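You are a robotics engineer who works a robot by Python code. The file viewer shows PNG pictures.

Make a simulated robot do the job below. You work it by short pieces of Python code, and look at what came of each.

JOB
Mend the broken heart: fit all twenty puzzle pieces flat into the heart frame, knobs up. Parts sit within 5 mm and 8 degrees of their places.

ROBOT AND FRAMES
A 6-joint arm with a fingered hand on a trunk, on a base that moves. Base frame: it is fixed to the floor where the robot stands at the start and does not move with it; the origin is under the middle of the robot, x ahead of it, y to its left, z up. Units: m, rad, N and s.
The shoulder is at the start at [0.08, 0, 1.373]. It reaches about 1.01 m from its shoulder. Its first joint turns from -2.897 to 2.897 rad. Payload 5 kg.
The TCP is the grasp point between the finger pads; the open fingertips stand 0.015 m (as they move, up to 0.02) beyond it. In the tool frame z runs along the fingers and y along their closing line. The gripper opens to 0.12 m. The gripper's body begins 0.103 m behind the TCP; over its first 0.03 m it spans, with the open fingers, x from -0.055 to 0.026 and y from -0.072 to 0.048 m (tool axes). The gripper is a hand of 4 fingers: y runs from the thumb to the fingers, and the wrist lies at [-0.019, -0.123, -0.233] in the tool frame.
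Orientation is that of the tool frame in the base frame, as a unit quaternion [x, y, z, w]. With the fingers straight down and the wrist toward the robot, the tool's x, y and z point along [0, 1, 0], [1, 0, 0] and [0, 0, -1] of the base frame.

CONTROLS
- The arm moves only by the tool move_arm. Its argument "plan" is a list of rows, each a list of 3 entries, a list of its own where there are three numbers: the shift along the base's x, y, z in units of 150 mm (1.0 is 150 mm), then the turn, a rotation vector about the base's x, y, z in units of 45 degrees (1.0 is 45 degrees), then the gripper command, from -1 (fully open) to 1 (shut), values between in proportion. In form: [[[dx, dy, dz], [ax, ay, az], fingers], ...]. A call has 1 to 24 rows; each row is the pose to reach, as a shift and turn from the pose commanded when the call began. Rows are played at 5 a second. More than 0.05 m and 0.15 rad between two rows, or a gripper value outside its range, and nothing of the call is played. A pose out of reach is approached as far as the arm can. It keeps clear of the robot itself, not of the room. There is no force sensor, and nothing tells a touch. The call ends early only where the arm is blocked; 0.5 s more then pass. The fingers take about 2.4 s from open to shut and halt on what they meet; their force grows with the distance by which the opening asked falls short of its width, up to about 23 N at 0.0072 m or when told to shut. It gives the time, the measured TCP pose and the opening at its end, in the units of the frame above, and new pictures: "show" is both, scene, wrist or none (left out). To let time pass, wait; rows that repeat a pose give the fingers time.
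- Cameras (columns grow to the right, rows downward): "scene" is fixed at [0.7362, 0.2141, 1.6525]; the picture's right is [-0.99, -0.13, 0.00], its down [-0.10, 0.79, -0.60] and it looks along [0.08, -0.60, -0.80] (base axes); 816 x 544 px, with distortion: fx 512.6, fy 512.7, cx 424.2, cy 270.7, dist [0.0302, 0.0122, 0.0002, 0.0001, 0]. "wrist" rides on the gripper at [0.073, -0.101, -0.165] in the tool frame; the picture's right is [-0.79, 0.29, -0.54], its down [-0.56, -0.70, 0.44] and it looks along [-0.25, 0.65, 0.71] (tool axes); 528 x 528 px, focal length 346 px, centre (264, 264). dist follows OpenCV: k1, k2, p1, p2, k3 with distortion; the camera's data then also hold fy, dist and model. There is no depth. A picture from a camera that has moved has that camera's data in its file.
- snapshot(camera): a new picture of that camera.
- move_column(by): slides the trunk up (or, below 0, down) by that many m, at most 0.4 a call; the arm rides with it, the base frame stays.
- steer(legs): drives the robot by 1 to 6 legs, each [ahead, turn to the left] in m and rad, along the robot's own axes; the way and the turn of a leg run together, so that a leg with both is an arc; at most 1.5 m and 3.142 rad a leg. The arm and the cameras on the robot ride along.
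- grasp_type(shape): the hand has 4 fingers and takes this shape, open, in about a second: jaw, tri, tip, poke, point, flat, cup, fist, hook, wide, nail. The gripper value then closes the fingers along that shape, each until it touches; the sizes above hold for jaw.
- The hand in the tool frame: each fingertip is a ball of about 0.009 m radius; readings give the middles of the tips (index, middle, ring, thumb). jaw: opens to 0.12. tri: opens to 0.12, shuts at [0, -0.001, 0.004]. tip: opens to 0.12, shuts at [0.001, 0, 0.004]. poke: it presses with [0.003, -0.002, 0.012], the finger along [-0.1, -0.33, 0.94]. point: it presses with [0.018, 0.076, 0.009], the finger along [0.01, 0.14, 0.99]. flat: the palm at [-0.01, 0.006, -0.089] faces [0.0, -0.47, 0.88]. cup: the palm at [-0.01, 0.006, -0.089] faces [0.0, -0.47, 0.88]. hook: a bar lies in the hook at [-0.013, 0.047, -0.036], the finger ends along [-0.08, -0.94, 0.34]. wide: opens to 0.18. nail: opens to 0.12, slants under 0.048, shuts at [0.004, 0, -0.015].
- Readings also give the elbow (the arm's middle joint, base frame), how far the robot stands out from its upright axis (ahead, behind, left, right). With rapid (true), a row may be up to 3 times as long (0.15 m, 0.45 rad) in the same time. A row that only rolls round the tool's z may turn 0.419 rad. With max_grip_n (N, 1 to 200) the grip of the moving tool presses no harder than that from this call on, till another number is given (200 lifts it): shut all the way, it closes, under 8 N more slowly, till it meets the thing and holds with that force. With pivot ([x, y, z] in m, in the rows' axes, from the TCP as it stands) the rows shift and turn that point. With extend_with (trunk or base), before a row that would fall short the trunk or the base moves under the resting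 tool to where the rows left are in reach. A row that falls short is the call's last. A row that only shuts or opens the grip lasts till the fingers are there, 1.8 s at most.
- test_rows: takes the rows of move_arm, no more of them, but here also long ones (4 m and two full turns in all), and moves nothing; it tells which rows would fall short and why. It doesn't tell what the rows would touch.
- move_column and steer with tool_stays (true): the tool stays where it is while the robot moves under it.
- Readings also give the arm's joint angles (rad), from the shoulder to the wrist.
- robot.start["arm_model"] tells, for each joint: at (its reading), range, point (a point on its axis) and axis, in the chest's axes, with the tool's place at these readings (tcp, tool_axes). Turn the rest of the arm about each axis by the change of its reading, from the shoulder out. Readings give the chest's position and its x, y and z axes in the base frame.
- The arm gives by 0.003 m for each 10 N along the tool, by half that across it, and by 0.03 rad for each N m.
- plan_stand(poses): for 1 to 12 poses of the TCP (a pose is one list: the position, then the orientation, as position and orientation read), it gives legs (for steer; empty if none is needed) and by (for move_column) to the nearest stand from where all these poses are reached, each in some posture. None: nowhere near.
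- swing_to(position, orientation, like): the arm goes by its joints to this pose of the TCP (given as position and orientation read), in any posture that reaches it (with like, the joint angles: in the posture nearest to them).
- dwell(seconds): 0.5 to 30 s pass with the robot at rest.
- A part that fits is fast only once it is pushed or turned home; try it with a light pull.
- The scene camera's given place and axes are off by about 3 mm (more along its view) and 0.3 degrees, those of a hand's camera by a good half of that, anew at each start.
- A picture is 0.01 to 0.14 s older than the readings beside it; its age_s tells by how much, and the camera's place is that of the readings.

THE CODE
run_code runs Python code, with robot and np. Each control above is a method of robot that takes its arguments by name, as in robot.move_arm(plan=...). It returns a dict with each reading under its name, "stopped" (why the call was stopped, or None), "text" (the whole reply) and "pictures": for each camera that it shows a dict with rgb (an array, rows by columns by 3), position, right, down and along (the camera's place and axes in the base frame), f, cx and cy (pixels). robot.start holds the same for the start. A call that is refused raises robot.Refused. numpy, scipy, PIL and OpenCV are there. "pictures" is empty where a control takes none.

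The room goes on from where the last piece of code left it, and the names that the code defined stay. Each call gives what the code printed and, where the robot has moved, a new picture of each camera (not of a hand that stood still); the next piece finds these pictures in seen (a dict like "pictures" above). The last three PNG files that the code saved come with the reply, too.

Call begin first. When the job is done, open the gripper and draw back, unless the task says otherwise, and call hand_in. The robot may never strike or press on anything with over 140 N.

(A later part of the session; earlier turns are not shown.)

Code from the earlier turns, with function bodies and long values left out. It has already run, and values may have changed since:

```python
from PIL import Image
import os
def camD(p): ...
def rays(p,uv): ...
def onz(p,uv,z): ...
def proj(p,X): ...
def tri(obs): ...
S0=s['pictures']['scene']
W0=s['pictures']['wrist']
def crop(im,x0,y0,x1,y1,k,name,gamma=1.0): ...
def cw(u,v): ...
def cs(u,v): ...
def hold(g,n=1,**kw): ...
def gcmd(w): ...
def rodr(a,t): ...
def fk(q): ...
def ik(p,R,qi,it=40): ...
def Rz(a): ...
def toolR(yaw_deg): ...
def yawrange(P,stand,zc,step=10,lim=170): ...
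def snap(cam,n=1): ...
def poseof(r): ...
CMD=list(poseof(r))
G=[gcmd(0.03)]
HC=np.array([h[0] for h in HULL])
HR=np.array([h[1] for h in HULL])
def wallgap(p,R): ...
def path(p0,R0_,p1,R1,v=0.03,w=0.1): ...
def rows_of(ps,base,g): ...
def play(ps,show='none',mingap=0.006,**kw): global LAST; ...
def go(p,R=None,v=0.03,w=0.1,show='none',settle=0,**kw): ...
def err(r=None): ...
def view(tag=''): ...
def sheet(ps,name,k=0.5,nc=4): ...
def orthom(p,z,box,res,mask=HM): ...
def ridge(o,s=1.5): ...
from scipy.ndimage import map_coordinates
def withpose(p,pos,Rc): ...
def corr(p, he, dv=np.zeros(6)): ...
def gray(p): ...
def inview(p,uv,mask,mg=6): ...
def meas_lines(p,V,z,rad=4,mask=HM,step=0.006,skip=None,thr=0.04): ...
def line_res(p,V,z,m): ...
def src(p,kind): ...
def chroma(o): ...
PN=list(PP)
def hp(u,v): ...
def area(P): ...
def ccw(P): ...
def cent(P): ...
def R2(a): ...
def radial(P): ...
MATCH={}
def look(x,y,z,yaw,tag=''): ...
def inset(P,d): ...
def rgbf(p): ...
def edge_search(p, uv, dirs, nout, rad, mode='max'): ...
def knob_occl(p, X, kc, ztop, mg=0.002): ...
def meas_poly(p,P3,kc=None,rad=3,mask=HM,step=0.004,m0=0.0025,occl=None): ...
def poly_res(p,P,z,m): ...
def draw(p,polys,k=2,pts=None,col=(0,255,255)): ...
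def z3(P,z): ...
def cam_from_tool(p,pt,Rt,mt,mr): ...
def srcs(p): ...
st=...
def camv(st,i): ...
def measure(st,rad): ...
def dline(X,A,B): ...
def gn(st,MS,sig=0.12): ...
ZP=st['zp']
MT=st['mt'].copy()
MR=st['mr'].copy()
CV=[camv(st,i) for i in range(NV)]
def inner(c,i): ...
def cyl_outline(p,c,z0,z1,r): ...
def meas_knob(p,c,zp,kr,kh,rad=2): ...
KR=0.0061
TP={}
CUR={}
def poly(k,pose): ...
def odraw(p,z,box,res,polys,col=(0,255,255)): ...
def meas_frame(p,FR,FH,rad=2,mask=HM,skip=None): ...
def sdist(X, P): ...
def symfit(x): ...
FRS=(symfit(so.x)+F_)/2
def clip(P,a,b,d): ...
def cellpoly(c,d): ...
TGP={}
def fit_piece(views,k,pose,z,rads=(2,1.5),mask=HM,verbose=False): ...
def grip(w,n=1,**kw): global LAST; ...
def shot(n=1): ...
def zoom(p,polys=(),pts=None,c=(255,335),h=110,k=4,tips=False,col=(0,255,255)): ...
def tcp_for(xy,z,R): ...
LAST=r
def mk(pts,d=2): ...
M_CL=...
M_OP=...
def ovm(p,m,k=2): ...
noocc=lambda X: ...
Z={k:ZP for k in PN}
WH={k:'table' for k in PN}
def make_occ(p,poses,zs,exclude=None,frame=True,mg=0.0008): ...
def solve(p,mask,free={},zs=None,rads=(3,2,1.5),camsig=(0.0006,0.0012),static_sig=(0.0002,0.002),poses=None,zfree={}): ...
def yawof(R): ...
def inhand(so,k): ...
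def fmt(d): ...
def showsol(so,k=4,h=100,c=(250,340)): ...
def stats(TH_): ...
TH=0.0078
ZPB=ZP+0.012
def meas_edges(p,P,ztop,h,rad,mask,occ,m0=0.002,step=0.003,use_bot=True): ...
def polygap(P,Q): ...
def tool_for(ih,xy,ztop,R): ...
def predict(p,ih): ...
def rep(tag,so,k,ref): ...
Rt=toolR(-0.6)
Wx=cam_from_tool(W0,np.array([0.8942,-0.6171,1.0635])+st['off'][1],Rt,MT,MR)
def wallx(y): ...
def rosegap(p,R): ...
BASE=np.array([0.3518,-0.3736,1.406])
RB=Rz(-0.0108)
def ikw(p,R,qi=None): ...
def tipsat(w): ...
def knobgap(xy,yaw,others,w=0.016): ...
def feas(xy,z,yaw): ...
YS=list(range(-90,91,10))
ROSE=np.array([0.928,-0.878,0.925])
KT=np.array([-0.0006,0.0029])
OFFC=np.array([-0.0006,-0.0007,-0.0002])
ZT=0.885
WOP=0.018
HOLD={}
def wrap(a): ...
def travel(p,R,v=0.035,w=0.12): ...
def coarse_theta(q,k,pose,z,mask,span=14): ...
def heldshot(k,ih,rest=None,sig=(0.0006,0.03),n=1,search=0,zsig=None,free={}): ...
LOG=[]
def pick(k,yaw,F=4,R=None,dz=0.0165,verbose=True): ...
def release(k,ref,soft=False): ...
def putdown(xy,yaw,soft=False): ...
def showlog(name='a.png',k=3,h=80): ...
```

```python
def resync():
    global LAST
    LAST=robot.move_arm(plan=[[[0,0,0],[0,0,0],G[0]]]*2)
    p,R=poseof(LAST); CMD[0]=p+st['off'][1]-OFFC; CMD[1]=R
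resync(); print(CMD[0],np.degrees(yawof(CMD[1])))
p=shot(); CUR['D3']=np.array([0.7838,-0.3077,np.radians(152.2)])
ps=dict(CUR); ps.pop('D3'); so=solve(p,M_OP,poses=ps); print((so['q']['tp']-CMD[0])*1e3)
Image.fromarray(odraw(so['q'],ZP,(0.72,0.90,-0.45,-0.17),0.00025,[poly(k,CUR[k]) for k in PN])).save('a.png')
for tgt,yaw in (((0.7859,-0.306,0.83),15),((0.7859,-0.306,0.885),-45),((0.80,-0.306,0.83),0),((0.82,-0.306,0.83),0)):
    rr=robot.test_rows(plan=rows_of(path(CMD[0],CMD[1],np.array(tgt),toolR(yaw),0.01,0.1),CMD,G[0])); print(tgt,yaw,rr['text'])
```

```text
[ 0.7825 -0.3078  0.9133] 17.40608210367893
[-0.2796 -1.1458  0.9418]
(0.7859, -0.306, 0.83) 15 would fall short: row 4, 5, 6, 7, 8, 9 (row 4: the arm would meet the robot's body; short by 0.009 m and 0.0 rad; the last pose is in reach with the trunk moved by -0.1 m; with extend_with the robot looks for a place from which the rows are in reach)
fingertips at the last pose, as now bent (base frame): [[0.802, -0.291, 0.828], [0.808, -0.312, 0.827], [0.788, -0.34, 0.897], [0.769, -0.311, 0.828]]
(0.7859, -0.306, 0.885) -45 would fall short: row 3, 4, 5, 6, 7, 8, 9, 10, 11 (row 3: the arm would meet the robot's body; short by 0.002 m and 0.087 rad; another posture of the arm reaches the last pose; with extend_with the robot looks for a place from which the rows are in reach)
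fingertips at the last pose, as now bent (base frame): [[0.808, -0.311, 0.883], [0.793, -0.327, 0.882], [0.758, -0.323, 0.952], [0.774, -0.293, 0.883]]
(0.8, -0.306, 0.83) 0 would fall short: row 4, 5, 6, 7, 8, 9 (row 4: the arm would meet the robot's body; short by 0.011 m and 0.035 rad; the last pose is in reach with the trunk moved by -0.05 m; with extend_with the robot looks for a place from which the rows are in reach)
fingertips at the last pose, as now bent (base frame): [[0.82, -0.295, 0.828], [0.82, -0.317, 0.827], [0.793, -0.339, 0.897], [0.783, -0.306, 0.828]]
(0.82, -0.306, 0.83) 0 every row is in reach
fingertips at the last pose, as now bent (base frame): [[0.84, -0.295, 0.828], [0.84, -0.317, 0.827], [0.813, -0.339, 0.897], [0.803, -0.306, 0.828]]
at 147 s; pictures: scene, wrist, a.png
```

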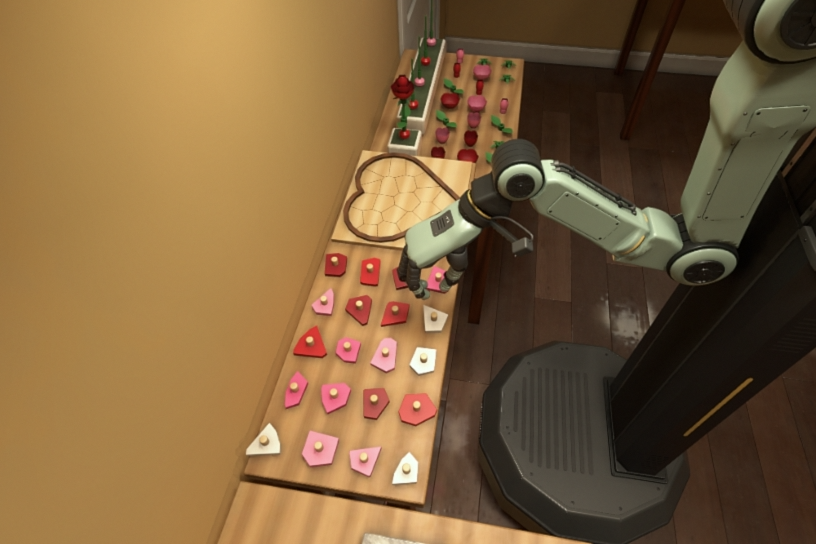

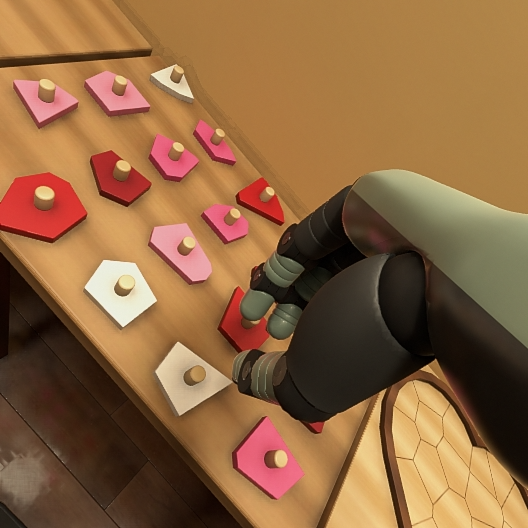

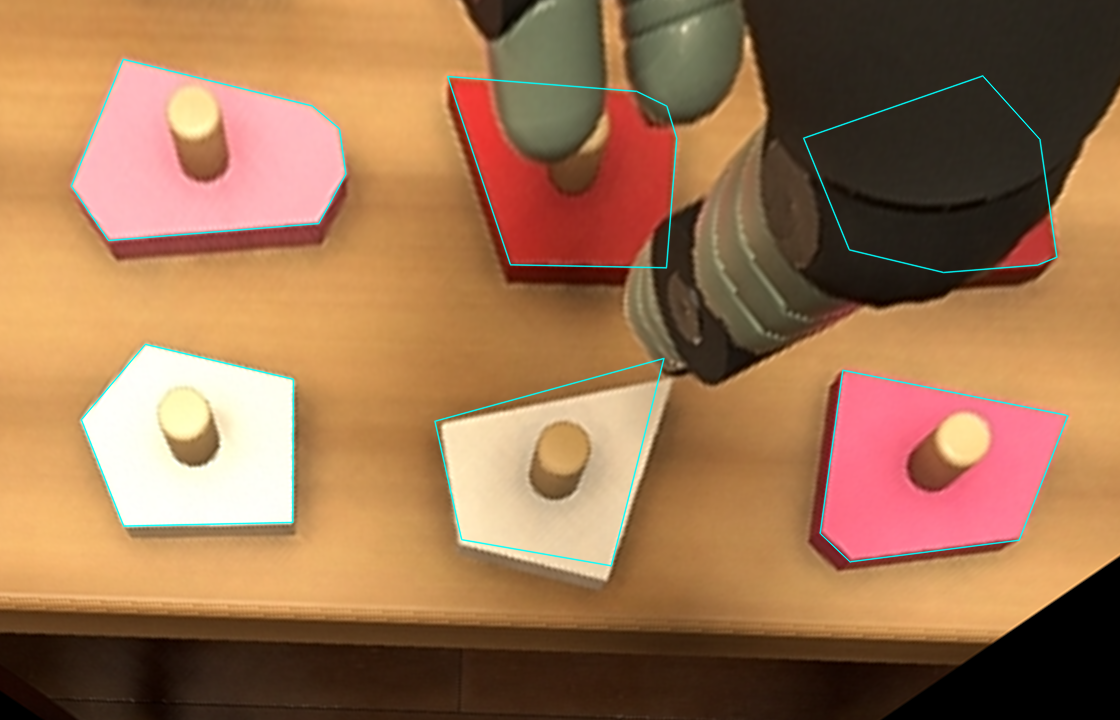

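```python
ps=dict(CUR); ps['D3']=CUR['D3']+[-0.0022,-0.001,np.radians(-4)]
so=solve(so['q'],M_OP,{'D3':(0.002,0.05)},poses=ps); rep('D3',so,'D3',CUR['D3']); CUR['D3']=so['poses']['D3']
for tgt,yaw in (((0.7859,-0.306,0.885),15),((0.80,-0.306,0.83),0),((0.82,-0.306,0.83),0),((0.782,-0.309,0.8246),55)):
    q,ok=ikw(np.array(tgt),toolR(yaw)); print(tgt,yaw,q,fk(q)[2][2])
def play(ps,show='none',mingap=0.006,test=True,**kw):
    global LAST
    gap=min(wallgap(*x) for x in ps)
    assert gap>mingap,('wall',gap)
    for i in range(0,len(ps),24):
        ch=ps[i:i+24]; last=i+24>=len(ps); rows=rows_of(ch,CMD,G[0])
        if test and (np.linalg.norm(ch[-1][0]-CMD[0])>0.008 or len(ch)>8):
            t=robot.test_rows(plan=rows)['text']
            if not t.startswith('every row'): raise RuntimeError(t)
        r=robot.move_arm(plan=rows,show=show if last else 'none',**kw); LAST=r
        CMD[0],CMD[1]=ch[-1][0].copy(),ch[-1][1].copy()
        e=err()
        if r['stopped'] or np.abs(e[0]).max()>6 or np.abs(e[1]).max()>2 or 'short' in r['text']:
            print(r['text'],e); raise RuntimeError('move did not end as commanded: '+str(r['stopped']))
    return r
need=[('A0p',CUR['A0'][:2],ZP,[-55]),('A1p',CUR['A1'][:2],ZP,[-60]),('B0p',CUR['B0'][:2],ZP,[60]),('B1p',CUR['B1'][:2],ZP,[-45]),('D0p',CUR['D0'][:2],ZP,[-40]),('D3',CUR['D3'][:2],ZP,[-45,0,55]),('D4',CUR['D4'][:2],ZP,[-50,0,50]),('C3',CUR['C3'][:2],ZP,[0,70])]+\
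 [(k,TP[k][:2],ZPB,y) for k,y in (('A0',[-25,30]),('A2',[-65]),('A3',[-10]),('B4',[-60]),('C0',[55]),('C4',[-40,50]),('C3',[-62,0]),('B3',[40]),('B0',[-70]),('D0',[50]))]
for bx,zc in ((0.31,1.37),(0.31,1.40),(0.30,1.38)):
    BASE=np.array([bx,-0.3736,zc]); print(bx,zc)
    out=[]
    for nm,xy,z,ys in need:
        for y in ys:
            qs=[ikw(np.r_[xy,zz],toolR(y)) for zz in (z+0.015,ZT)]
            out.append('%s/%d:%s q2 %.2f q4 %.2f q6 %.2f'%(nm,y,'' if all(o for q,o in qs) else 'NO',min(q[1] for q,o in qs),min(q[3] for q,o in qs),min(q[5] for q,o in qs)))
    for i in range(0,len(out),4): print('   ',' | '.join(out[i:i+4]))
```

```text
D3 vs ref (-2.71,-0.73 mm, -4.10 deg) sd (0.11,0.14 mm, 0.21 deg) z 0.00 ih [  0.58  -0.56 106.49] 130.86 off [-0.32 -1.16  0.9 ] (57, 0.07087020976804387)
(0.7859, -0.306, 0.885) 15 [-0.0844 -0.2963  0.      2.3156  0.1149 -1.3835 -0.1723] [-0.0016 -0.0068 -0.4006]
(0.8, -0.306, 0.83) 0 [-0.2074 -0.3096  0.      2.1593 -0.1256 -1.2161  0.2016] [-0.0053 -0.0179 -0.3995]
(0.82, -0.306, 0.83) 0 [-0.193  -0.259   0.      2.1203 -0.116  -1.2258  0.1855] [ 0.0144 -0.0127 -0.4034]
(0.782, -0.309, 0.8246) 55 [ 0.1451 -0.187   0.      2.0434  0.5714 -1.5422 -1.0396] [ 0.0427  0.0055 -0.4071]
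0.31 1.37
    A0p/-55:NO q2 0.98 q4 0.10 q6 -1.56 | A1p/-60: q2 0.71 q4 0.89 q6 -1.76 | B0p/60: q2 0.44 q4 1.35 q6 -1.43 | B1p/-45: q2 0.43 q4 1.37 q6 -1.79
    D0p/-40: q2 0.34 q4 1.51 q6 -1.97 | D3/-45: q2 -0.11 q4 2.07 q6 -1.85 | D3/0: q2 -0.24 q4 2.19 q6 -1.52 | D3/55: q2 -0.07 q4 2.03 q6 -1.78
    D4/-50: q2 -0.16 q4 2.12 q6 -1.77 | D4/0: q2 -0.23 q4 2.18 q6 -1.52 | D4/50: q2 -0.03 q4 1.99 q6 -1.86 | C3/0: q2 -0.05 q4 2.01 q6 -1.51
    C3/70: q2 0.19 q4 1.72 q6 -1.86 | A0/-25: q2 0.43 q4 1.41 q6 -1.32 | A0/30: q2 0.67 q4 0.99 q6 -1.53 | A2/-65: q2 0.46 q4 1.36 q6 -1.43
    A3/-10: q2 0.33 q4 1.56 q6 -1.47 | B4/-60: q2 0.36 q4 1.51 q6 -1.44 | C0/55: q2 0.75 q4 0.83 q6 -1.72 | C4/-40: q2 0.33 q4 1.56 q6 -1.42
    C4/50: q2 0.64 q4 1.05 q6 -1.69 | C3/-62: q2 -0.01 q4 2.00 q6 -1.61 | C3/0: q2 0.06 q4 1.93 q6 -1.63 | B3/40: q2 0.35 q4 1.52 q6 -1.87
    B0/-70: q2 0.07 q4 1.91 q6 -1.70 | D0/50: q2 0.46 q4 1.36 q6 -1.74
0.31 1.4
    A0p/-55:NO q2 1.09 q4 0.03 q6 -1.38 | A1p/-60: q2 0.70 q4 0.77 q6 -1.69 | B0p/60: q2 0.43 q4 1.27 q6 -1.35 | B1p/-45: q2 0.42 q4 1.29 q6 -1.72
    D0p/-40: q2 0.33 q4 1.44 q6 -1.91 | D3/-45: q2 -0.13 q4 2.00 q6 -1.77 | D3/0: q2 -0.25 q4 2.11 q6 -1.42 | D3/55: q2 -0.09 q4 1.96 q6 -1.71
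    D4/-50: q2 -0.17 q4 2.04 q6 -1.68 | D4/0: q2 -0.25 q4 2.11 q6 -1.42 | D4/50: q2 -0.05 q4 1.92 q6 -1.79 | C3/0: q2 -0.07 q4 1.94 q6 -1.42
    C3/70: q2 0.18 q4 1.65 q6 -1.79 | A0/-25: q2 0.42 q4 1.33 q6 -1.25 | A0/30: q2 0.67 q4 0.89 q6 -1.47 | A2/-65: q2 0.45 q4 1.28 q6 -1.36
    A3/-10: q2 0.32 q4 1.49 q6 -1.39 | B4/-60: q2 0.35 q4 1.44 q6 -1.37 | C0/55: q2 0.75 q4 0.70 q6 -1.65 | C4/-40: q2 0.32 q4 1.49 q6 -1.34
    C4/50: q2 0.64 q4 0.95 q6 -1.63 | C3/-62: q2 -0.03 q4 1.93 q6 -1.52 | C3/0: q2 0.04 q4 1.86 q6 -1.55 | B3/40: q2 0.34 q4 1.45 q6 -1.81
    B0/-70: q2 0.05 q4 1.84 q6 -1.62 | D0/50: q2 0.45 q4 1.29 q6 -1.67
0.3 1.38
    A0p/-55:NO q2 1.12 q4 0.03 q6 -1.40 | A1p/-60: q2 0.73 q4 0.79 q6 -1.71 | B0p/60: q2 0.46 q4 1.29 q6 -1.39 | B1p/-45: q2 0.45 q4 1.31 q6 -1.75
    D0p/-40: q2 0.35 q4 1.46 q6 -1.93 | D3/-45: q2 -0.10 q4 2.03 q6 -1.82 | D3/0: q2 -0.22 q4 2.14 q6 -1.49 | D3/55: q2 -0.05 q4 1.98 q6 -1.75
    D4/-50: q2 -0.14 q4 2.07 q6 -1.74 | D4/0: q2 -0.21 q4 2.14 q6 -1.49 | D4/50: q2 -0.01 q4 1.94 q6 -1.83 | C3/0: q2 -0.03 q4 1.96 q6 -1.48
    C3/70: q2 0.21 q4 1.67 q6 -1.83 | A0/-25: q2 0.45 q4 1.34 q6 -1.28 | A0/30: q2 0.70 q4 0.91 q6 -1.49 | A2/-65: q2 0.48 q4 1.29 q6 -1.40
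    A3/-10: q2 0.34 q4 1.51 q6 -1.43 | B4/-60: q2 0.38 q4 1.46 q6 -1.41 | C0/55: q2 0.78 q4 0.72 q6 -1.67 | C4/-40: q2 0.35 q4 1.50 q6 -1.38
    C4/50: q2 0.67 q4 0.96 q6 -1.65 | C3/-62: q2 0.01 q4 1.95 q6 -1.58 | C3/0: q2 0.07 q4 1.88 q6 -1.59 | B3/40: q2 0.37 q4 1.47 q6 -1.83
    B0/-70: q2 0.09 q4 1.86 q6 -1.67 | D0/50: q2 0.48 q4 1.30 q6 -1.70
at 147 s; pictures: none, as the robot has not moved
```

```python
BASE=np.array([0.3518,-0.3736,1.406])
go([0.86,-0.28,0.91],30)
def pick(k,yaw,F=10,R=None,dz=0.0155,verbose=True,lift=0.004):
    R=toolR(yaw) if R is None else R
    if abs(G[0]-gcmd(WOP))>1e-6: grip(WOP,2)
    kt=R@np.r_[KT,0]
    travel(np.r_[CUR[k][:2],Z[k]+0.036]-kt-OFFC,R)
    s0=solve(shot(),M_OP,{k:(0.0005,0.01)}); off=s0['q']['tp']-CMD[0]
    if verbose: rep(k+' above',s0,k,CUR[k])
    assert np.linalg.norm(off-OFFC)<0.003
    CUR[k]=s0['poses'][k]
    go(np.r_[CUR[k][:2],Z[k]+dz]-kt-off,R,v=0.007,settle=2)
    grip(0.0,5,max_grip_n=F)
    s1=solve(shot(),M_CL,{k:(0.001,0.05)}); ih=inhand(s1,k)
    if verbose: rep(k+' closed',s1,k,CUR[k]); print('   width',LAST['width'],LAST['fingertips'])
    go(CMD[0]+[0,0,lift],v=0.004,settle=3)
    s2=heldshot(k,ih,search=8)
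    if verbose: rep(k+' lifted',s2,k,CUR[k]); print('   width',LAST['width'])
    HOLD.clear(); HOLD.update(k=k,ih=s2['ih']); LOG[:]=[s0,s1,s2]
k='B2'
pick(k,60,F=10)
robot.dwell(seconds=5)
s_=heldshot(k,HOLD['ih'],search=8); rep('after 5 s',s_,k,CUR[k]); LOG.append(s_)
print([round(min(polygap(poly(k,CUR[k]+[0,0,np.radians(a)]),poly(j,CUR[j])) for j in PN if j!=k)*1e3) for a in range(0,-130,-20)])
R=toolR(20); go(tool_for(HOLD['ih'],CUR[k][:2],ZP+0.004,R)-OFFC,R,w=0.12,settle=3)
s_=heldshot(k,HOLD['ih'],search=8); rep('turned',s_,k,CUR[k]); LOG.append(s_); print(LAST['width'],LAST['fingertips'])
showlog()
```

```text
B2 above vs ref (0.07,-0.05 mm, -0.15 deg) sd (0.10,0.11 mm, 0.25 deg) z -0.00 ih [ 0.1   3.16 36.83] 103.33 off [-0.2  -1.35  0.62] (51, 0.09862454019501311)
B2 closed vs ref (0.30,-0.43 mm, -2.40 deg) sd (0.13,0.13 mm, 0.43 deg) z 0.00 ih [-0.57  1.97 15.54] 100.93 off [ 0.53 -1.01  0.65] (33, 0.35358084554376007)
   width 0.0059 [[0.0108, 0.006, 0.0038], [-0.0116, 0.0107, 0.0044], [-0.0329, -0.0082, -0.0713], [0.0003, -0.0131, 0.0032]]
B2 lifted vs ref (1.09,-1.80 mm, -10.34 deg) sd (0.09,0.12 mm, 0.27 deg) z 3.36 ih [-1.9   1.15 15.55] 93.03 off [ 0.59 -0.98  0.02] (39, 0.08824303955592364)
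   width 0.0041
after 5 s vs ref (1.16,-1.93 mm, -9.88 deg) sd (0.09,0.11 mm, 0.25 deg) z 3.32 ih [-2.04  1.08 15.57] 93.48 off [ 0.58 -0.97 -0.  ] (43, 0.10172036517110908)
[16, 17, 18, 15, 15, 11, 10]
turned vs ref (0.87,-0.40 mm, -49.02 deg) sd (0.10,0.11 mm, 0.28 deg) z 4.66 ih [-1.92  0.8  15.54] 94.44 off [ 0.5  -0.94  0.44] (41, 0.13674592602763191)
0.0028 [[0.0109, 0.0054, 0.005], [-0.0105, 0.0107, 0.0051], [-0.0322, -0.0043, -0.0769], [-0.0003, -0.0131, 0.0031]]
at 163 s; pictures: scene, wrist, a.png
```

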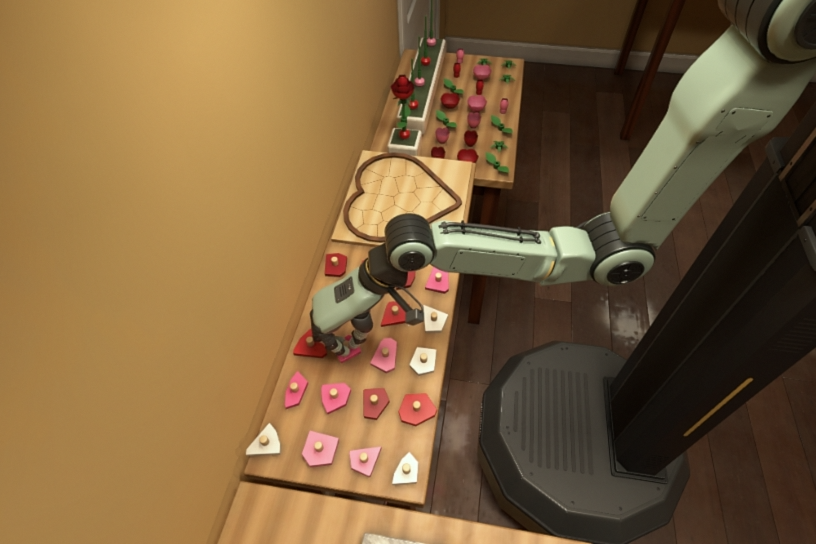

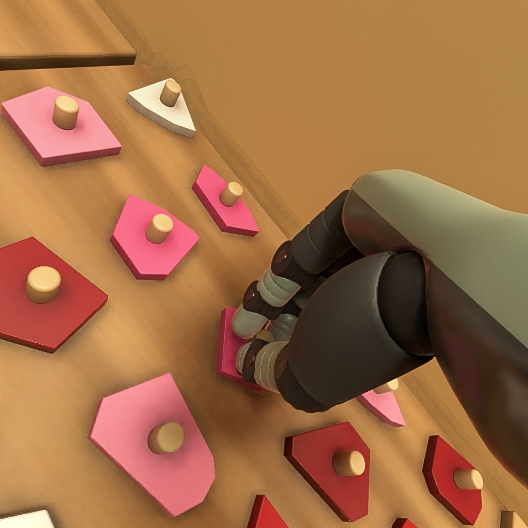

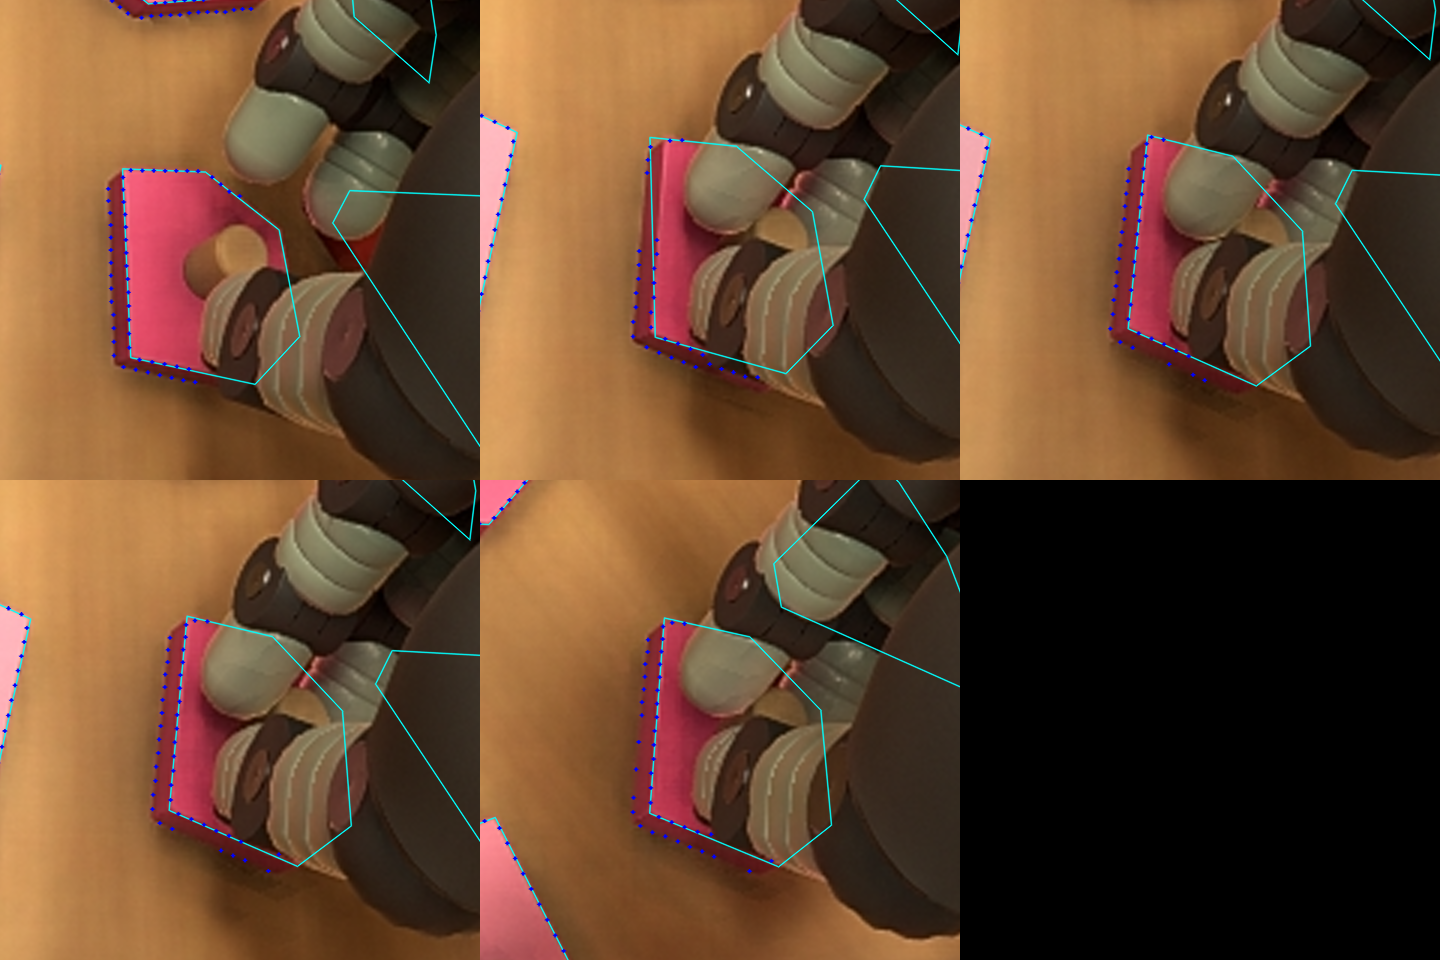

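```python
HOLD['ih']=s_['ih']
def held_ok(so,k):
    n,med=so['info'].get(k,(0,9))
    if n<12 or med>0.3 or LAST['width']<0.0004: 
        LOG.append(so); showlog(); raise RuntimeError('held piece not seen well: %s %s %s'%(n,med,LAST['width']))
def putdown(xy,yaw,soft=False,direct=False):
    k=HOLD['k'];ih=HOLD['ih'];R=toolR(yaw); ref=np.r_[xy,ih[3]+np.radians(yaw)]
    gaps=[polygap(poly(k,ref),poly(j,CUR[j])) for j in PN if j!=k]; assert min(gaps)>0.005,min(gaps)
    if direct: go(tool_for(ih,xy,ZP+0.004,R)-OFFC,R,settle=3)
    else: travel(tool_for(ih,xy,ZP+0.004,R)-OFFC,R)
    s1=heldshot(k,ih,search=14); rep(k+' hover',s1,k,ref); held_ok(s1,k)
    go(CMD[0]+[0,0,ZP-s1['zs'][k]-0.0002],v=0.002,settle=3)
    s2=heldshot(k,s1['ih'],rest=ZP); rep(k+' down',s2,k,ref)
    CUR[k]=s2['poses'][k];Z[k]=ZP; LOG.extend([s1,s2])
    return release(k,ref,soft)
LOG[:]=[]
putdown(CUR[k][:2],-45,direct=True); showlog(); print(np.degrees(CUR[k][2]))
```

```text
B2 hover vs ref (1.62,-0.19 mm, -3.16 deg) sd (0.11,0.11 mm, 0.27 deg) z 5.00 ih [-1.91  1.28 15.6 ] 91.64 off [ 0.65 -0.55  0.85] (37, 0.08604237536294183)
B2 down vs ref (1.46,0.00 mm, -3.60 deg) sd (0.11,0.10 mm, 0.27 deg) z 0.26 ih [-2.    1.33 15.62] 91.16 off [ 0.51 -0.25  1.34] (40, 0.06652750977373303)
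B2 let go vs ref (1.24,0.04 mm, -3.51 deg) sd (0.10,0.10 mm, 0.25 deg) z 0.00 ih [-1.89  1.19 45.01] 91.24 off [ 0.28 -0.38  0.46] (56, 0.082213870866963)
   shift in tool axes [-0.13 -0.18] 0.09
45.92986143568029
at 170 s; pictures: scene, wrist, a.png
```

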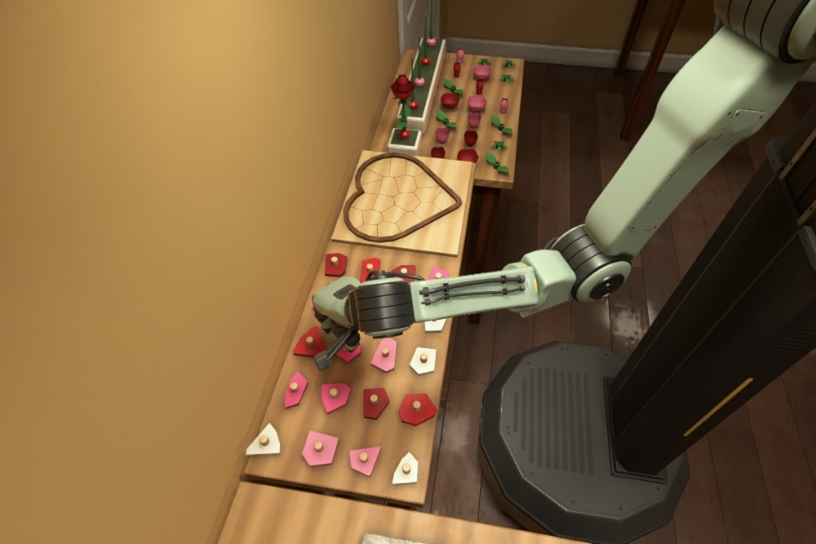

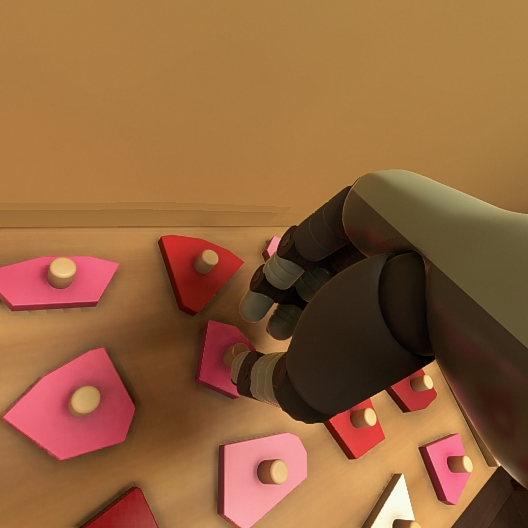

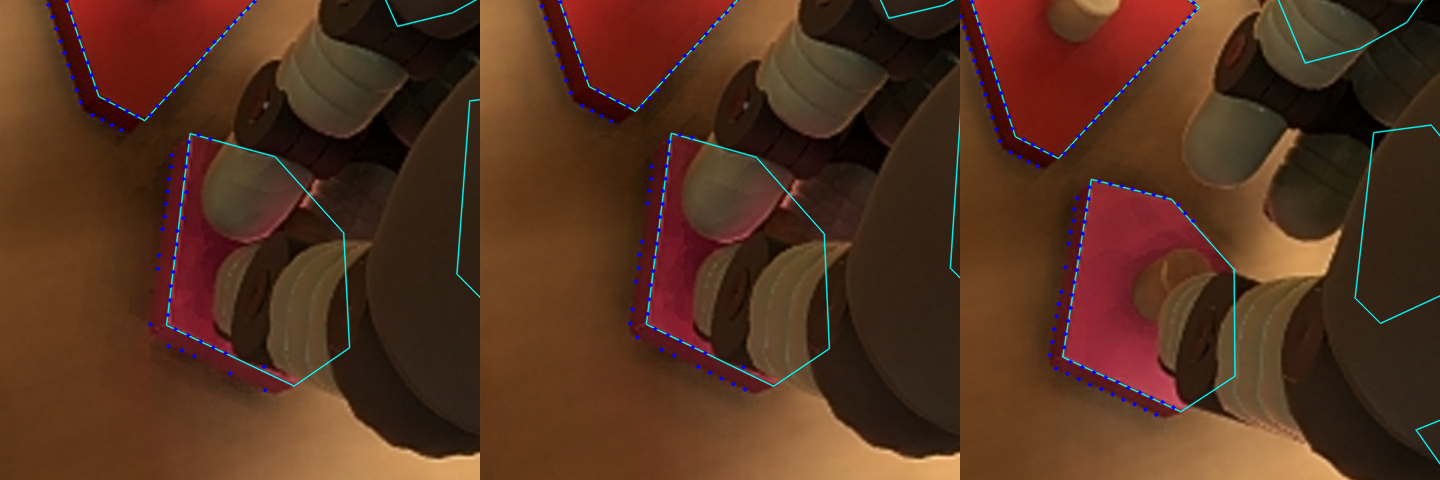

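```python
OFFC=np.array([0.0004,-0.0007,0.0004])
from scipy.optimize import minimize
CELL={k:MATCH[k][0] for k in PN}; BYC={v:k for k,v in CELL.items()}
def vgap(P,Q): 
    d=min(sdist(P,Q).min(),sdist(Q,P).min())
    if d<0.002:
        d=min(d,sdist((P+np.roll(P,1,0))/2,Q).min(),sdist((Q+np.roll(Q,1,0))/2,P).min())
    return d
def framegap(P): return min((-sdist(P,FRS)).min(),sdist(FRS[:1],P).min())
NB={k:[j for j in PN if j!=k and vgap(TGP[k],TGP[j])<0.006] for k in PN}
def clearance(k,pose,others):
    P=poly(k,pose); return min([framegap(P)]+[vgap(P,Q) for Q in others])
def best_entry(k,others,center,rmax=0.0035):
    best=(clearance(k,center,others),np.zeros(2))
    for r_ in (rmax*0.15,rmax*0.4,rmax):
        for a in np.radians(np.arange(0,360,10)):
            d=r_*np.array([np.cos(a),np.sin(a)]); c=clearance(k,center+np.r_[d,0],others)
            if c>best[0]+1e-5: best=(c,d)
    return best
def evalorder(order):
    done=[];out=[]
    for c in order:
        k=BYC[c]; cl,d=best_entry(k,[TGP[j] for j in done if j in NB[k]],TP[k]); out.append((c,k,round(cl*1e3,1))); done.append(k)
    return out
rem=list(PN); rev=[]
first=BYC[9]; rem.remove(first); rev.append(first)
while rem:
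    sc={k:best_entry(k,[TGP[j] for j in rem if j in NB[k]],TP[k])[0] for k in rem if any(j in rev for j in NB[k])}
    k=max(sc,key=lambda j:min(sc[j],0.0028)-1e-3*np.linalg.norm(TP[j][:2]-TP[first][:2])); print(CELL[k],k,round(sc[k]*1e3,1),end=' | '); rem.remove(k); rev.append(k)
ORDER=rev[::-1]; print(); print([(CELL[k],k) for k in ORDER])
```

```text
7 D2 1.2 | 5 C1 1.5 | 17 C2 1.7 | 14 A4 2.1 | 18 C0 1.9 | 19 A0 2.1 | 2 C4 1.9 | 4 B2 2.7 | 1 A1 1.9 | 3 D0 1.9 | 6 B1 2.2 | 8 D4 3.0 | 10 B0 2.0 | 12 B3 2.7 | 13 D3 3.4 | 11 C3 3.0 | 15 A3 2.0 | 16 B4 2.7 | 20 A2 3.6 | 
[(np.int64(20), 'A2'), (np.int64(16), 'B4'), (np.int64(15), 'A3'), (np.int64(11), 'C3'), (np.int64(13), 'D3'), (np.int64(12), 'B3'), (np.int64(10), 'B0'), (np.int64(8), 'D4'), (np.int64(6), 'B1'), (np.int64(3), 'D0'), (np.int64(1), 'A1'), (np.int64(4), 'B2'), (np.int64(2), 'C4'), (np.int64(19), 'A0'), (np.int64(18), 'C0'), (np.int64(14), 'A4'), (np.int64(17), 'C2'), (np.int64(5), 'C1'), (np.int64(7), 'D2'), (np.int64(9), 'D1')]
at 170 s; pictures: none, as the robot has not moved
```

```python
def pick(k,yaw,F=10,R=None,dz=0.0155,verbose=True,lift=0.004):
    R=toolR(yaw) if R is None else R
    if abs(G[0]-gcmd(WOP))>1e-6: grip(WOP,2)
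    kt=R@np.r_[KT,0]
    travel(np.r_[CUR[k][:2],Z[k]+0.036]-kt-OFFC,R)
    s0=solve(shot(),M_OP,{k:(0.0005,0.01)}); off=s0['q']['tp']-CMD[0]
    if verbose: rep(k+' above',s0,k,CUR[k])
    assert np.linalg.norm(off-OFFC)<0.003 and s0['info'][k][1]<0.25
    CUR[k]=s0['poses'][k]
    go(np.r_[CUR[k][:2],Z[k]+dz]-kt-off,R,v=0.007,settle=2)
    grip(0.0,5,max_grip_n=F)
    p=shot(); ih=np.r_[p['tR'].T@(np.r_[CUR[k][:2],Z[k]]-(CMD[0]+off)),CUR[k][2]-yawof(R)-np.radians(5)]; ih[:2]+=[-0.0006,-0.0008]
    s1=heldshot(k,ih,search=13,sig=(0.001,0.03),fixz=Z[k]); ih=s1['ih']
    if verbose: rep(k+' closed',s1,k,CUR[k])
    LOG[:]=[s0,s1]; HOLD.clear(); HOLD.update(k=k,ih=ih)
    go(CMD[0]+[0,0,lift],v=0.004,settle=3)
    s2=heldshot(k,ih,search=8)
    if verbose: rep(k+' lifted',s2,k,CUR[k])
    held_ok(s2,k); HOLD['ih']=s2['ih']; LOG.append(s2)
def heldshot(k,ih,rest=None,sig=(0.0006,0.03),n=1,search=0,zsig=None,free={},fixz=None):
    p=shot(n); ps=dict(CUR); zs=dict(Z)
    ps[k],zs[k]=predict(p,ih)
    so=solve(p,M_CL,{k:(0.002,0.05),**free},zs,rads=(3,2),poses=ps)
    ps=dict(CUR); ps[k],zs[k]=predict(so['q'],ih)
    if rest is not None: zs[k]=max(rest,zs[k])
    if fixz is not None: zs[k]=fixz
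    p2=dict(p);p2['tp'],p2['tR']=so['q']['tp'],so['q']['tR']
    starts=[0.0]
    if search: 
        c=coarse_theta(so['q'],k,ps[k],zs[k],M_CL,search); starts=[c] if abs(c)<0.02 else [c,0.0]
    cands=[]
    for c in starts:
        ps2=dict(ps); ps2[k]=ps[k]+[0,0,c]
        so=solve(p2,M_CL,{k:sig,**free},zs,rads=(2.5,2,1.5,1.5) if search else (2,1.5,1.5),poses=ps2,zfree={k:zsig} if zsig else {})
        n_,med=so['info'].get(k,(0,9)); cands.append((n_/(0.1+med),so))
    so=max(cands,key=lambda x:x[0])[1]
    so['off']=so['q']['tp']-p['cmd'][0]; so['ih']=inhand(so,k); return so
def placed(): return [j for j in PN if WH[j]=='board']
def plan_goal(k):
    pl=[poly(j,CUR[j]) for j in NB[k] if WH[j]=='board']; fu=[TGP[j] for j in NB[k] if WH[j]!='board']
    def sc(d):
        P=poly(k,TP[k]+np.r_[d*1e-3,0]); v=np.array([(framegap(P)-0.00035)*1.5]+[vgap(P,Q)-0.0008 for Q in pl]+[(vgap(P,Q)-0.0017)*0.4 for Q in fu])*1e3
        return np.log(np.exp(-v*10).sum())/10+0.02*(d@d)
    d=minimize(sc,[0.01,0.01],method='Nelder-Mead',options=dict(xatol=0.02,fatol=1e-3,initial_simplex=[[0,0],[0.4,0],[0,0.4]])).x
    goal=TP[k]+np.r_[d*1e-3,0]; cl,e=best_entry(k,pl,goal)
    P=poly(k,goal); print(k,'cell',CELL[k],'goal bias',np.round(d,2),'gaps: frame %.2f'%(framegap(P)*1e3),np.round([vgap(P,Q)*1e3 for Q in pl],2),'entry',np.round(e*1e3,1),'clearance %.2f'%(cl*1e3))
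    return goal,goal+np.r_[e,0],cl
def correct(so,k,ref,ztop,v=0.002,gain=1.0):
    d=ref-so['poses'][k]; d[2]=wrap(d[2]); d=d*gain; Rd=Rz(d[2]); c=np.r_[so['poses'][k][:2],so['zs'][k]]-so['q']['tp']
    go(CMD[0]+c-Rd@c+np.r_[d[:2],ztop-so['zs'][k]],Rd@CMD[1],v=v,w=0.04,settle=3)
def werr(so,k,ref): return np.linalg.norm(poly(k,so['poses'][k])-poly(k,ref),axis=1).max()
def hover(tol=0.0004):
    k=HOLD['k'];ih=HOLD['ih']; goal,entry,cl=plan_goal(k); HOLD.update(goal=goal,entry=entry,cl=cl)
    yaw=np.degrees(wrap(-ih[3])); R=toolR(yaw); kg=knobgap(goal[:2],yaw,[CUR[j][:2] for j in placed() if j!=k],WOP)
    p=tool_for(ih,entry[:2],ZPB+0.011,R); print('place yaw %.1f knob gap %.1f wall gap %.1f'%(yaw,kg*1e3,wallgap(p,R)*1e3)); assert kg>0.0015
    travel(p-OFFC,R); LOG[:]=[]
    for it in range(5):
        so=heldshot(k,HOLD['ih'],search=12 if it==0 else 0); rep('hover',so,k,entry); held_ok(so,k); HOLD['ih']=so['ih']; HOLD['so']=so
        if werr(so,k,entry)<max(tol,cl*0.3) : break
        correct(so,k,entry,ZPB+0.011)
    LOG.append(so); return so
pick('A2',-50)
so=hover()
Image.fromarray(showsol(so,2,262,(264,264))).save('a.png')
```

```text
A2 above vs ref (0.29,0.08 mm, 0.12 deg) sd (0.13,0.12 mm, 0.18 deg) z -0.00 ih [-0.54  2.54 36.08] 76.4 off [ 0.76 -0.71  0.45] (60, 0.11254303432826793)
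A2 closed vs ref (-1.27,0.20 mm, -0.89 deg) sd (0.13,0.13 mm, 0.17 deg) z 0.00 ih [-1.01  2.27 16.38] 75.48 off [ 0.14 -0.64  1.32] (56, 0.0983356971411223)
A2 lifted vs ref (-1.03,0.27 mm, -0.82 deg) sd (0.13,0.12 mm, 0.17 deg) z 3.19 ih [-1.    2.31 16.5 ] 75.55 off [ 0.35 -0.55  0.62] (56, 0.09029238696292013)
A2 cell 20 goal bias [ 0.15 -0.24] gaps: frame 0.32 [] entry [-2.2  2.7] clearance 3.40
place yaw -75.6 knob gap 1000.0 wall gap 19.6
hover vs ref (1.16,-0.62 mm, 0.64 deg) sd (0.11,0.07 mm, 0.23 deg) z 24.19 ih [-0.51  2.88 16.55] 76.4 off [ 0.95 -0.79  1.62] (50, 0.18400980163214994)
hover vs ref (-0.72,0.34 mm, -0.16 deg) sd (0.10,0.07 mm, 0.23 deg) z 22.41 ih [-0.63  3.01 16.61] 76.1 off [ 0.3  -0.29  1.09] (49, 0.1299732053986291)
at 183 s; pictures: scene, wrist, a.png
```

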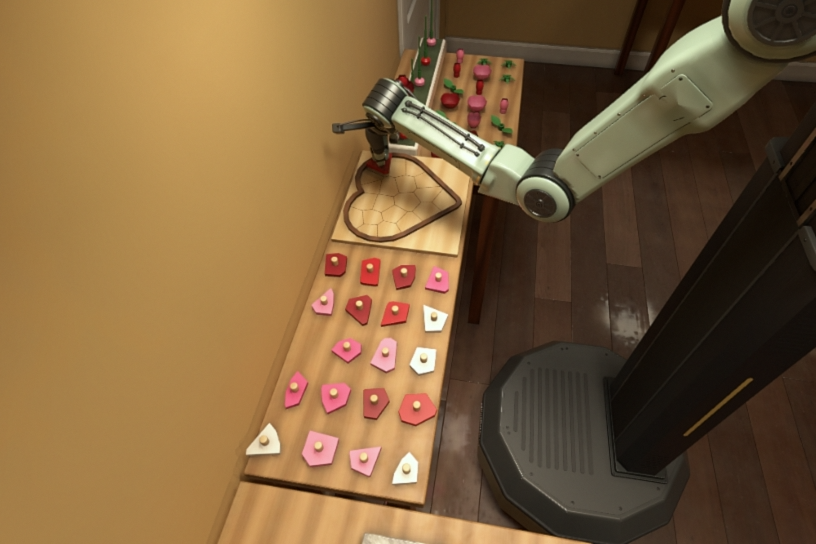

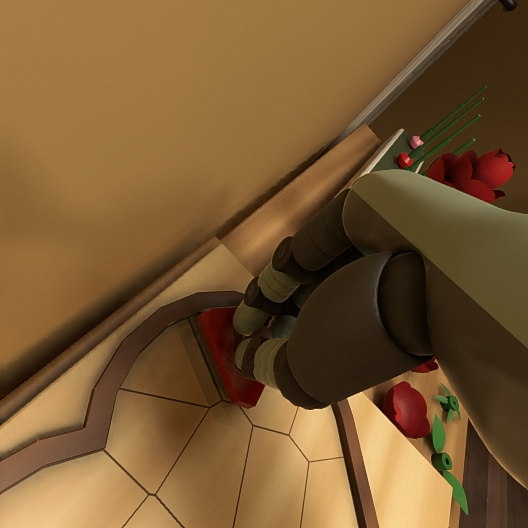

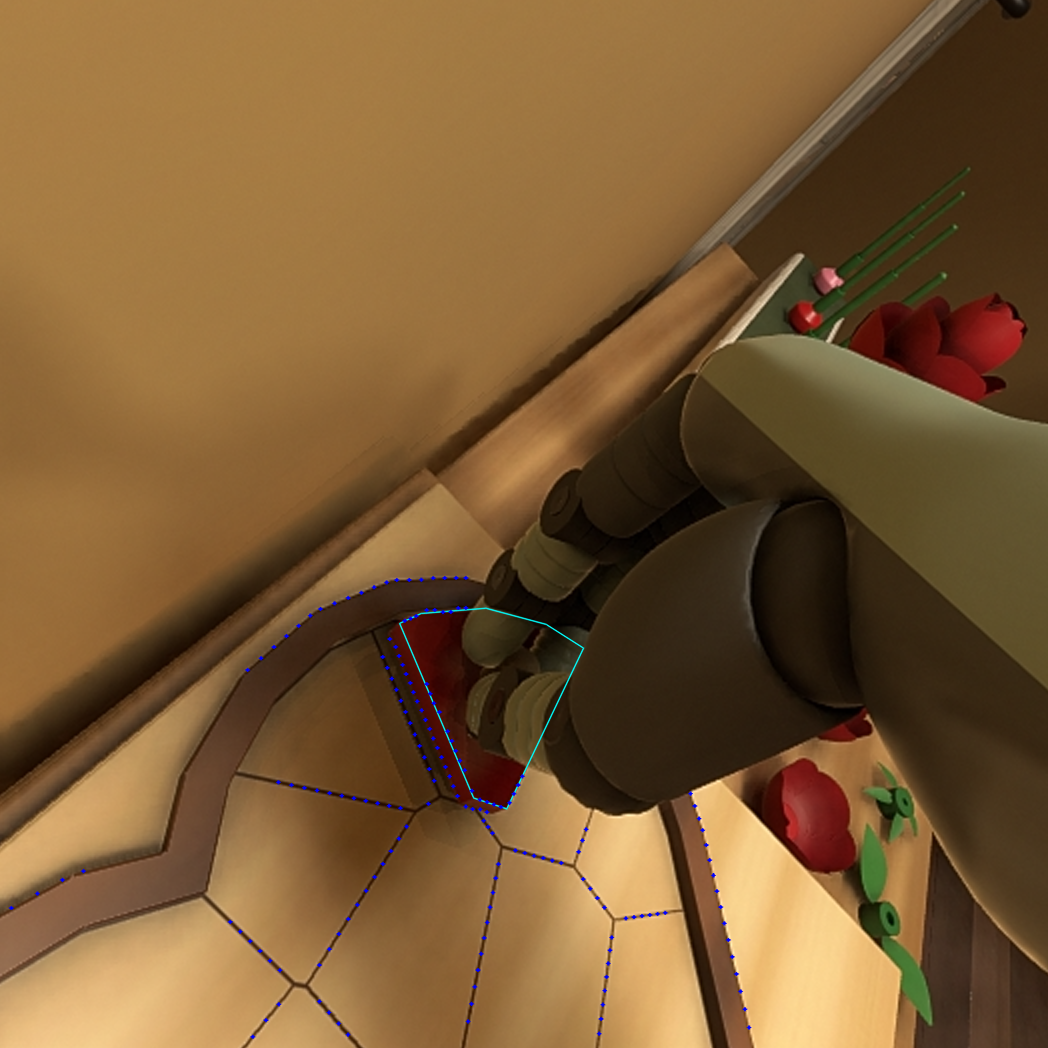

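```python
def seat(tol=0.0003,let_go=True):
    k=HOLD['k'];goal=HOLD['goal'];entry=HOLD['entry'];so=HOLD['so']
    nb={j:(0.0004,0.01) for j in NB[k] if WH[j]=='board'}
    go(CMD[0]+[0,0,ZPB+0.0015-so['zs'][k]],v=0.002,settle=3)
    s1=heldshot(k,so['ih'],free=nb); rep('in',s1,k,entry); LOG.append(s1); held_ok(s1,k)
    if np.linalg.norm(s1['ih'][:2]-so['ih'][:2])>0.0009 or abs(s1['ih'][3]-so['ih'][3])>0.03 or s1['zs'][k]>ZPB+0.0032:
        showlog(); raise RuntimeError('piece may rest on an edge')
    so=s1
    for it in range(4):
        e=werr(so,k,goal)
        if e<tol and it>0: break
        correct(so,k,goal,ZPB+0.0009,v=0.001,gain=0.85)
        so=heldshot(k,so['ih'],free=nb); rep('slide',so,k,goal)
    go(CMD[0]+[0,0,ZPB-0.0002-so['zs'][k]],v=0.001,settle=3)
    so=heldshot(k,so['ih'],rest=ZPB,free=nb); rep('down',so,k,goal); LOG.append(so); HOLD['so']=so
    if let_go: finish()
def finish():
    k=HOLD['k'];goal=HOLD['goal'];so=HOLD['so']
    CUR[k]=so['poses'][k];Z[k]=ZPB;WH[k]='board'
    grip(WOP,3); go(CMD[0]+[0,0,0.04],v=0.008,settle=3); HOLD.clear()
    nb={j:(0.0003,0.008) for j in NB[k] if WH[j]=='board'}
    s4=solve(shot(),M_OP,{k:(0.001,0.03),**nb}); rep('let go',s4,k,goal); LOG.append(s4)
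    CUR[k]=s4['poses'][k]; print('   vs target',fmt(CUR[k]-TP[k]),'frame gap %.2f'%(framegap(poly(k,CUR[k]))*1e3),{j:fmt(s4['poses'][j]-CUR[j]) for j in nb if j in s4['info']})
seat(); showlog()
```

```text
in vs ref (-0.34,0.03 mm, -0.18 deg) sd (0.12,0.09 mm, 0.23 deg) z 13.02 ih [-0.64  2.97 16.69] 76.09 off [ 0.7  -0.63  0.69] (48, 0.49416983697659483)
Traceback (most recent call last):
  File "code47", line 25, in <module>
    seat(); showlog()
    ~~~~^^
  File "code47", line 6, in seat
    s1=heldshot(k,so['ih'],free=nb); rep('in',s1,k,entry); LOG.append(s1); held_ok(s1,k)
                                                                           ~~~~~~~^^^^^^
  File "code44", line 6, in held_ok
    LOG.append(so); showlog(); raise RuntimeError('held piece not seen well: %s %s %s'%(n,med,LAST['width']))
                               ^^^^^^^^^^^^^^^^^^^^^^^^^^^^^^^^^^^^^^^^^^^^^^^^^^^^^^^^^^^^^^^^^^^^^^^^^^^^^^
RuntimeError: held piece not seen well: 48 0.49416983697659483 0.0027
at 185 s; pictures: scene, wrist, a.png
```

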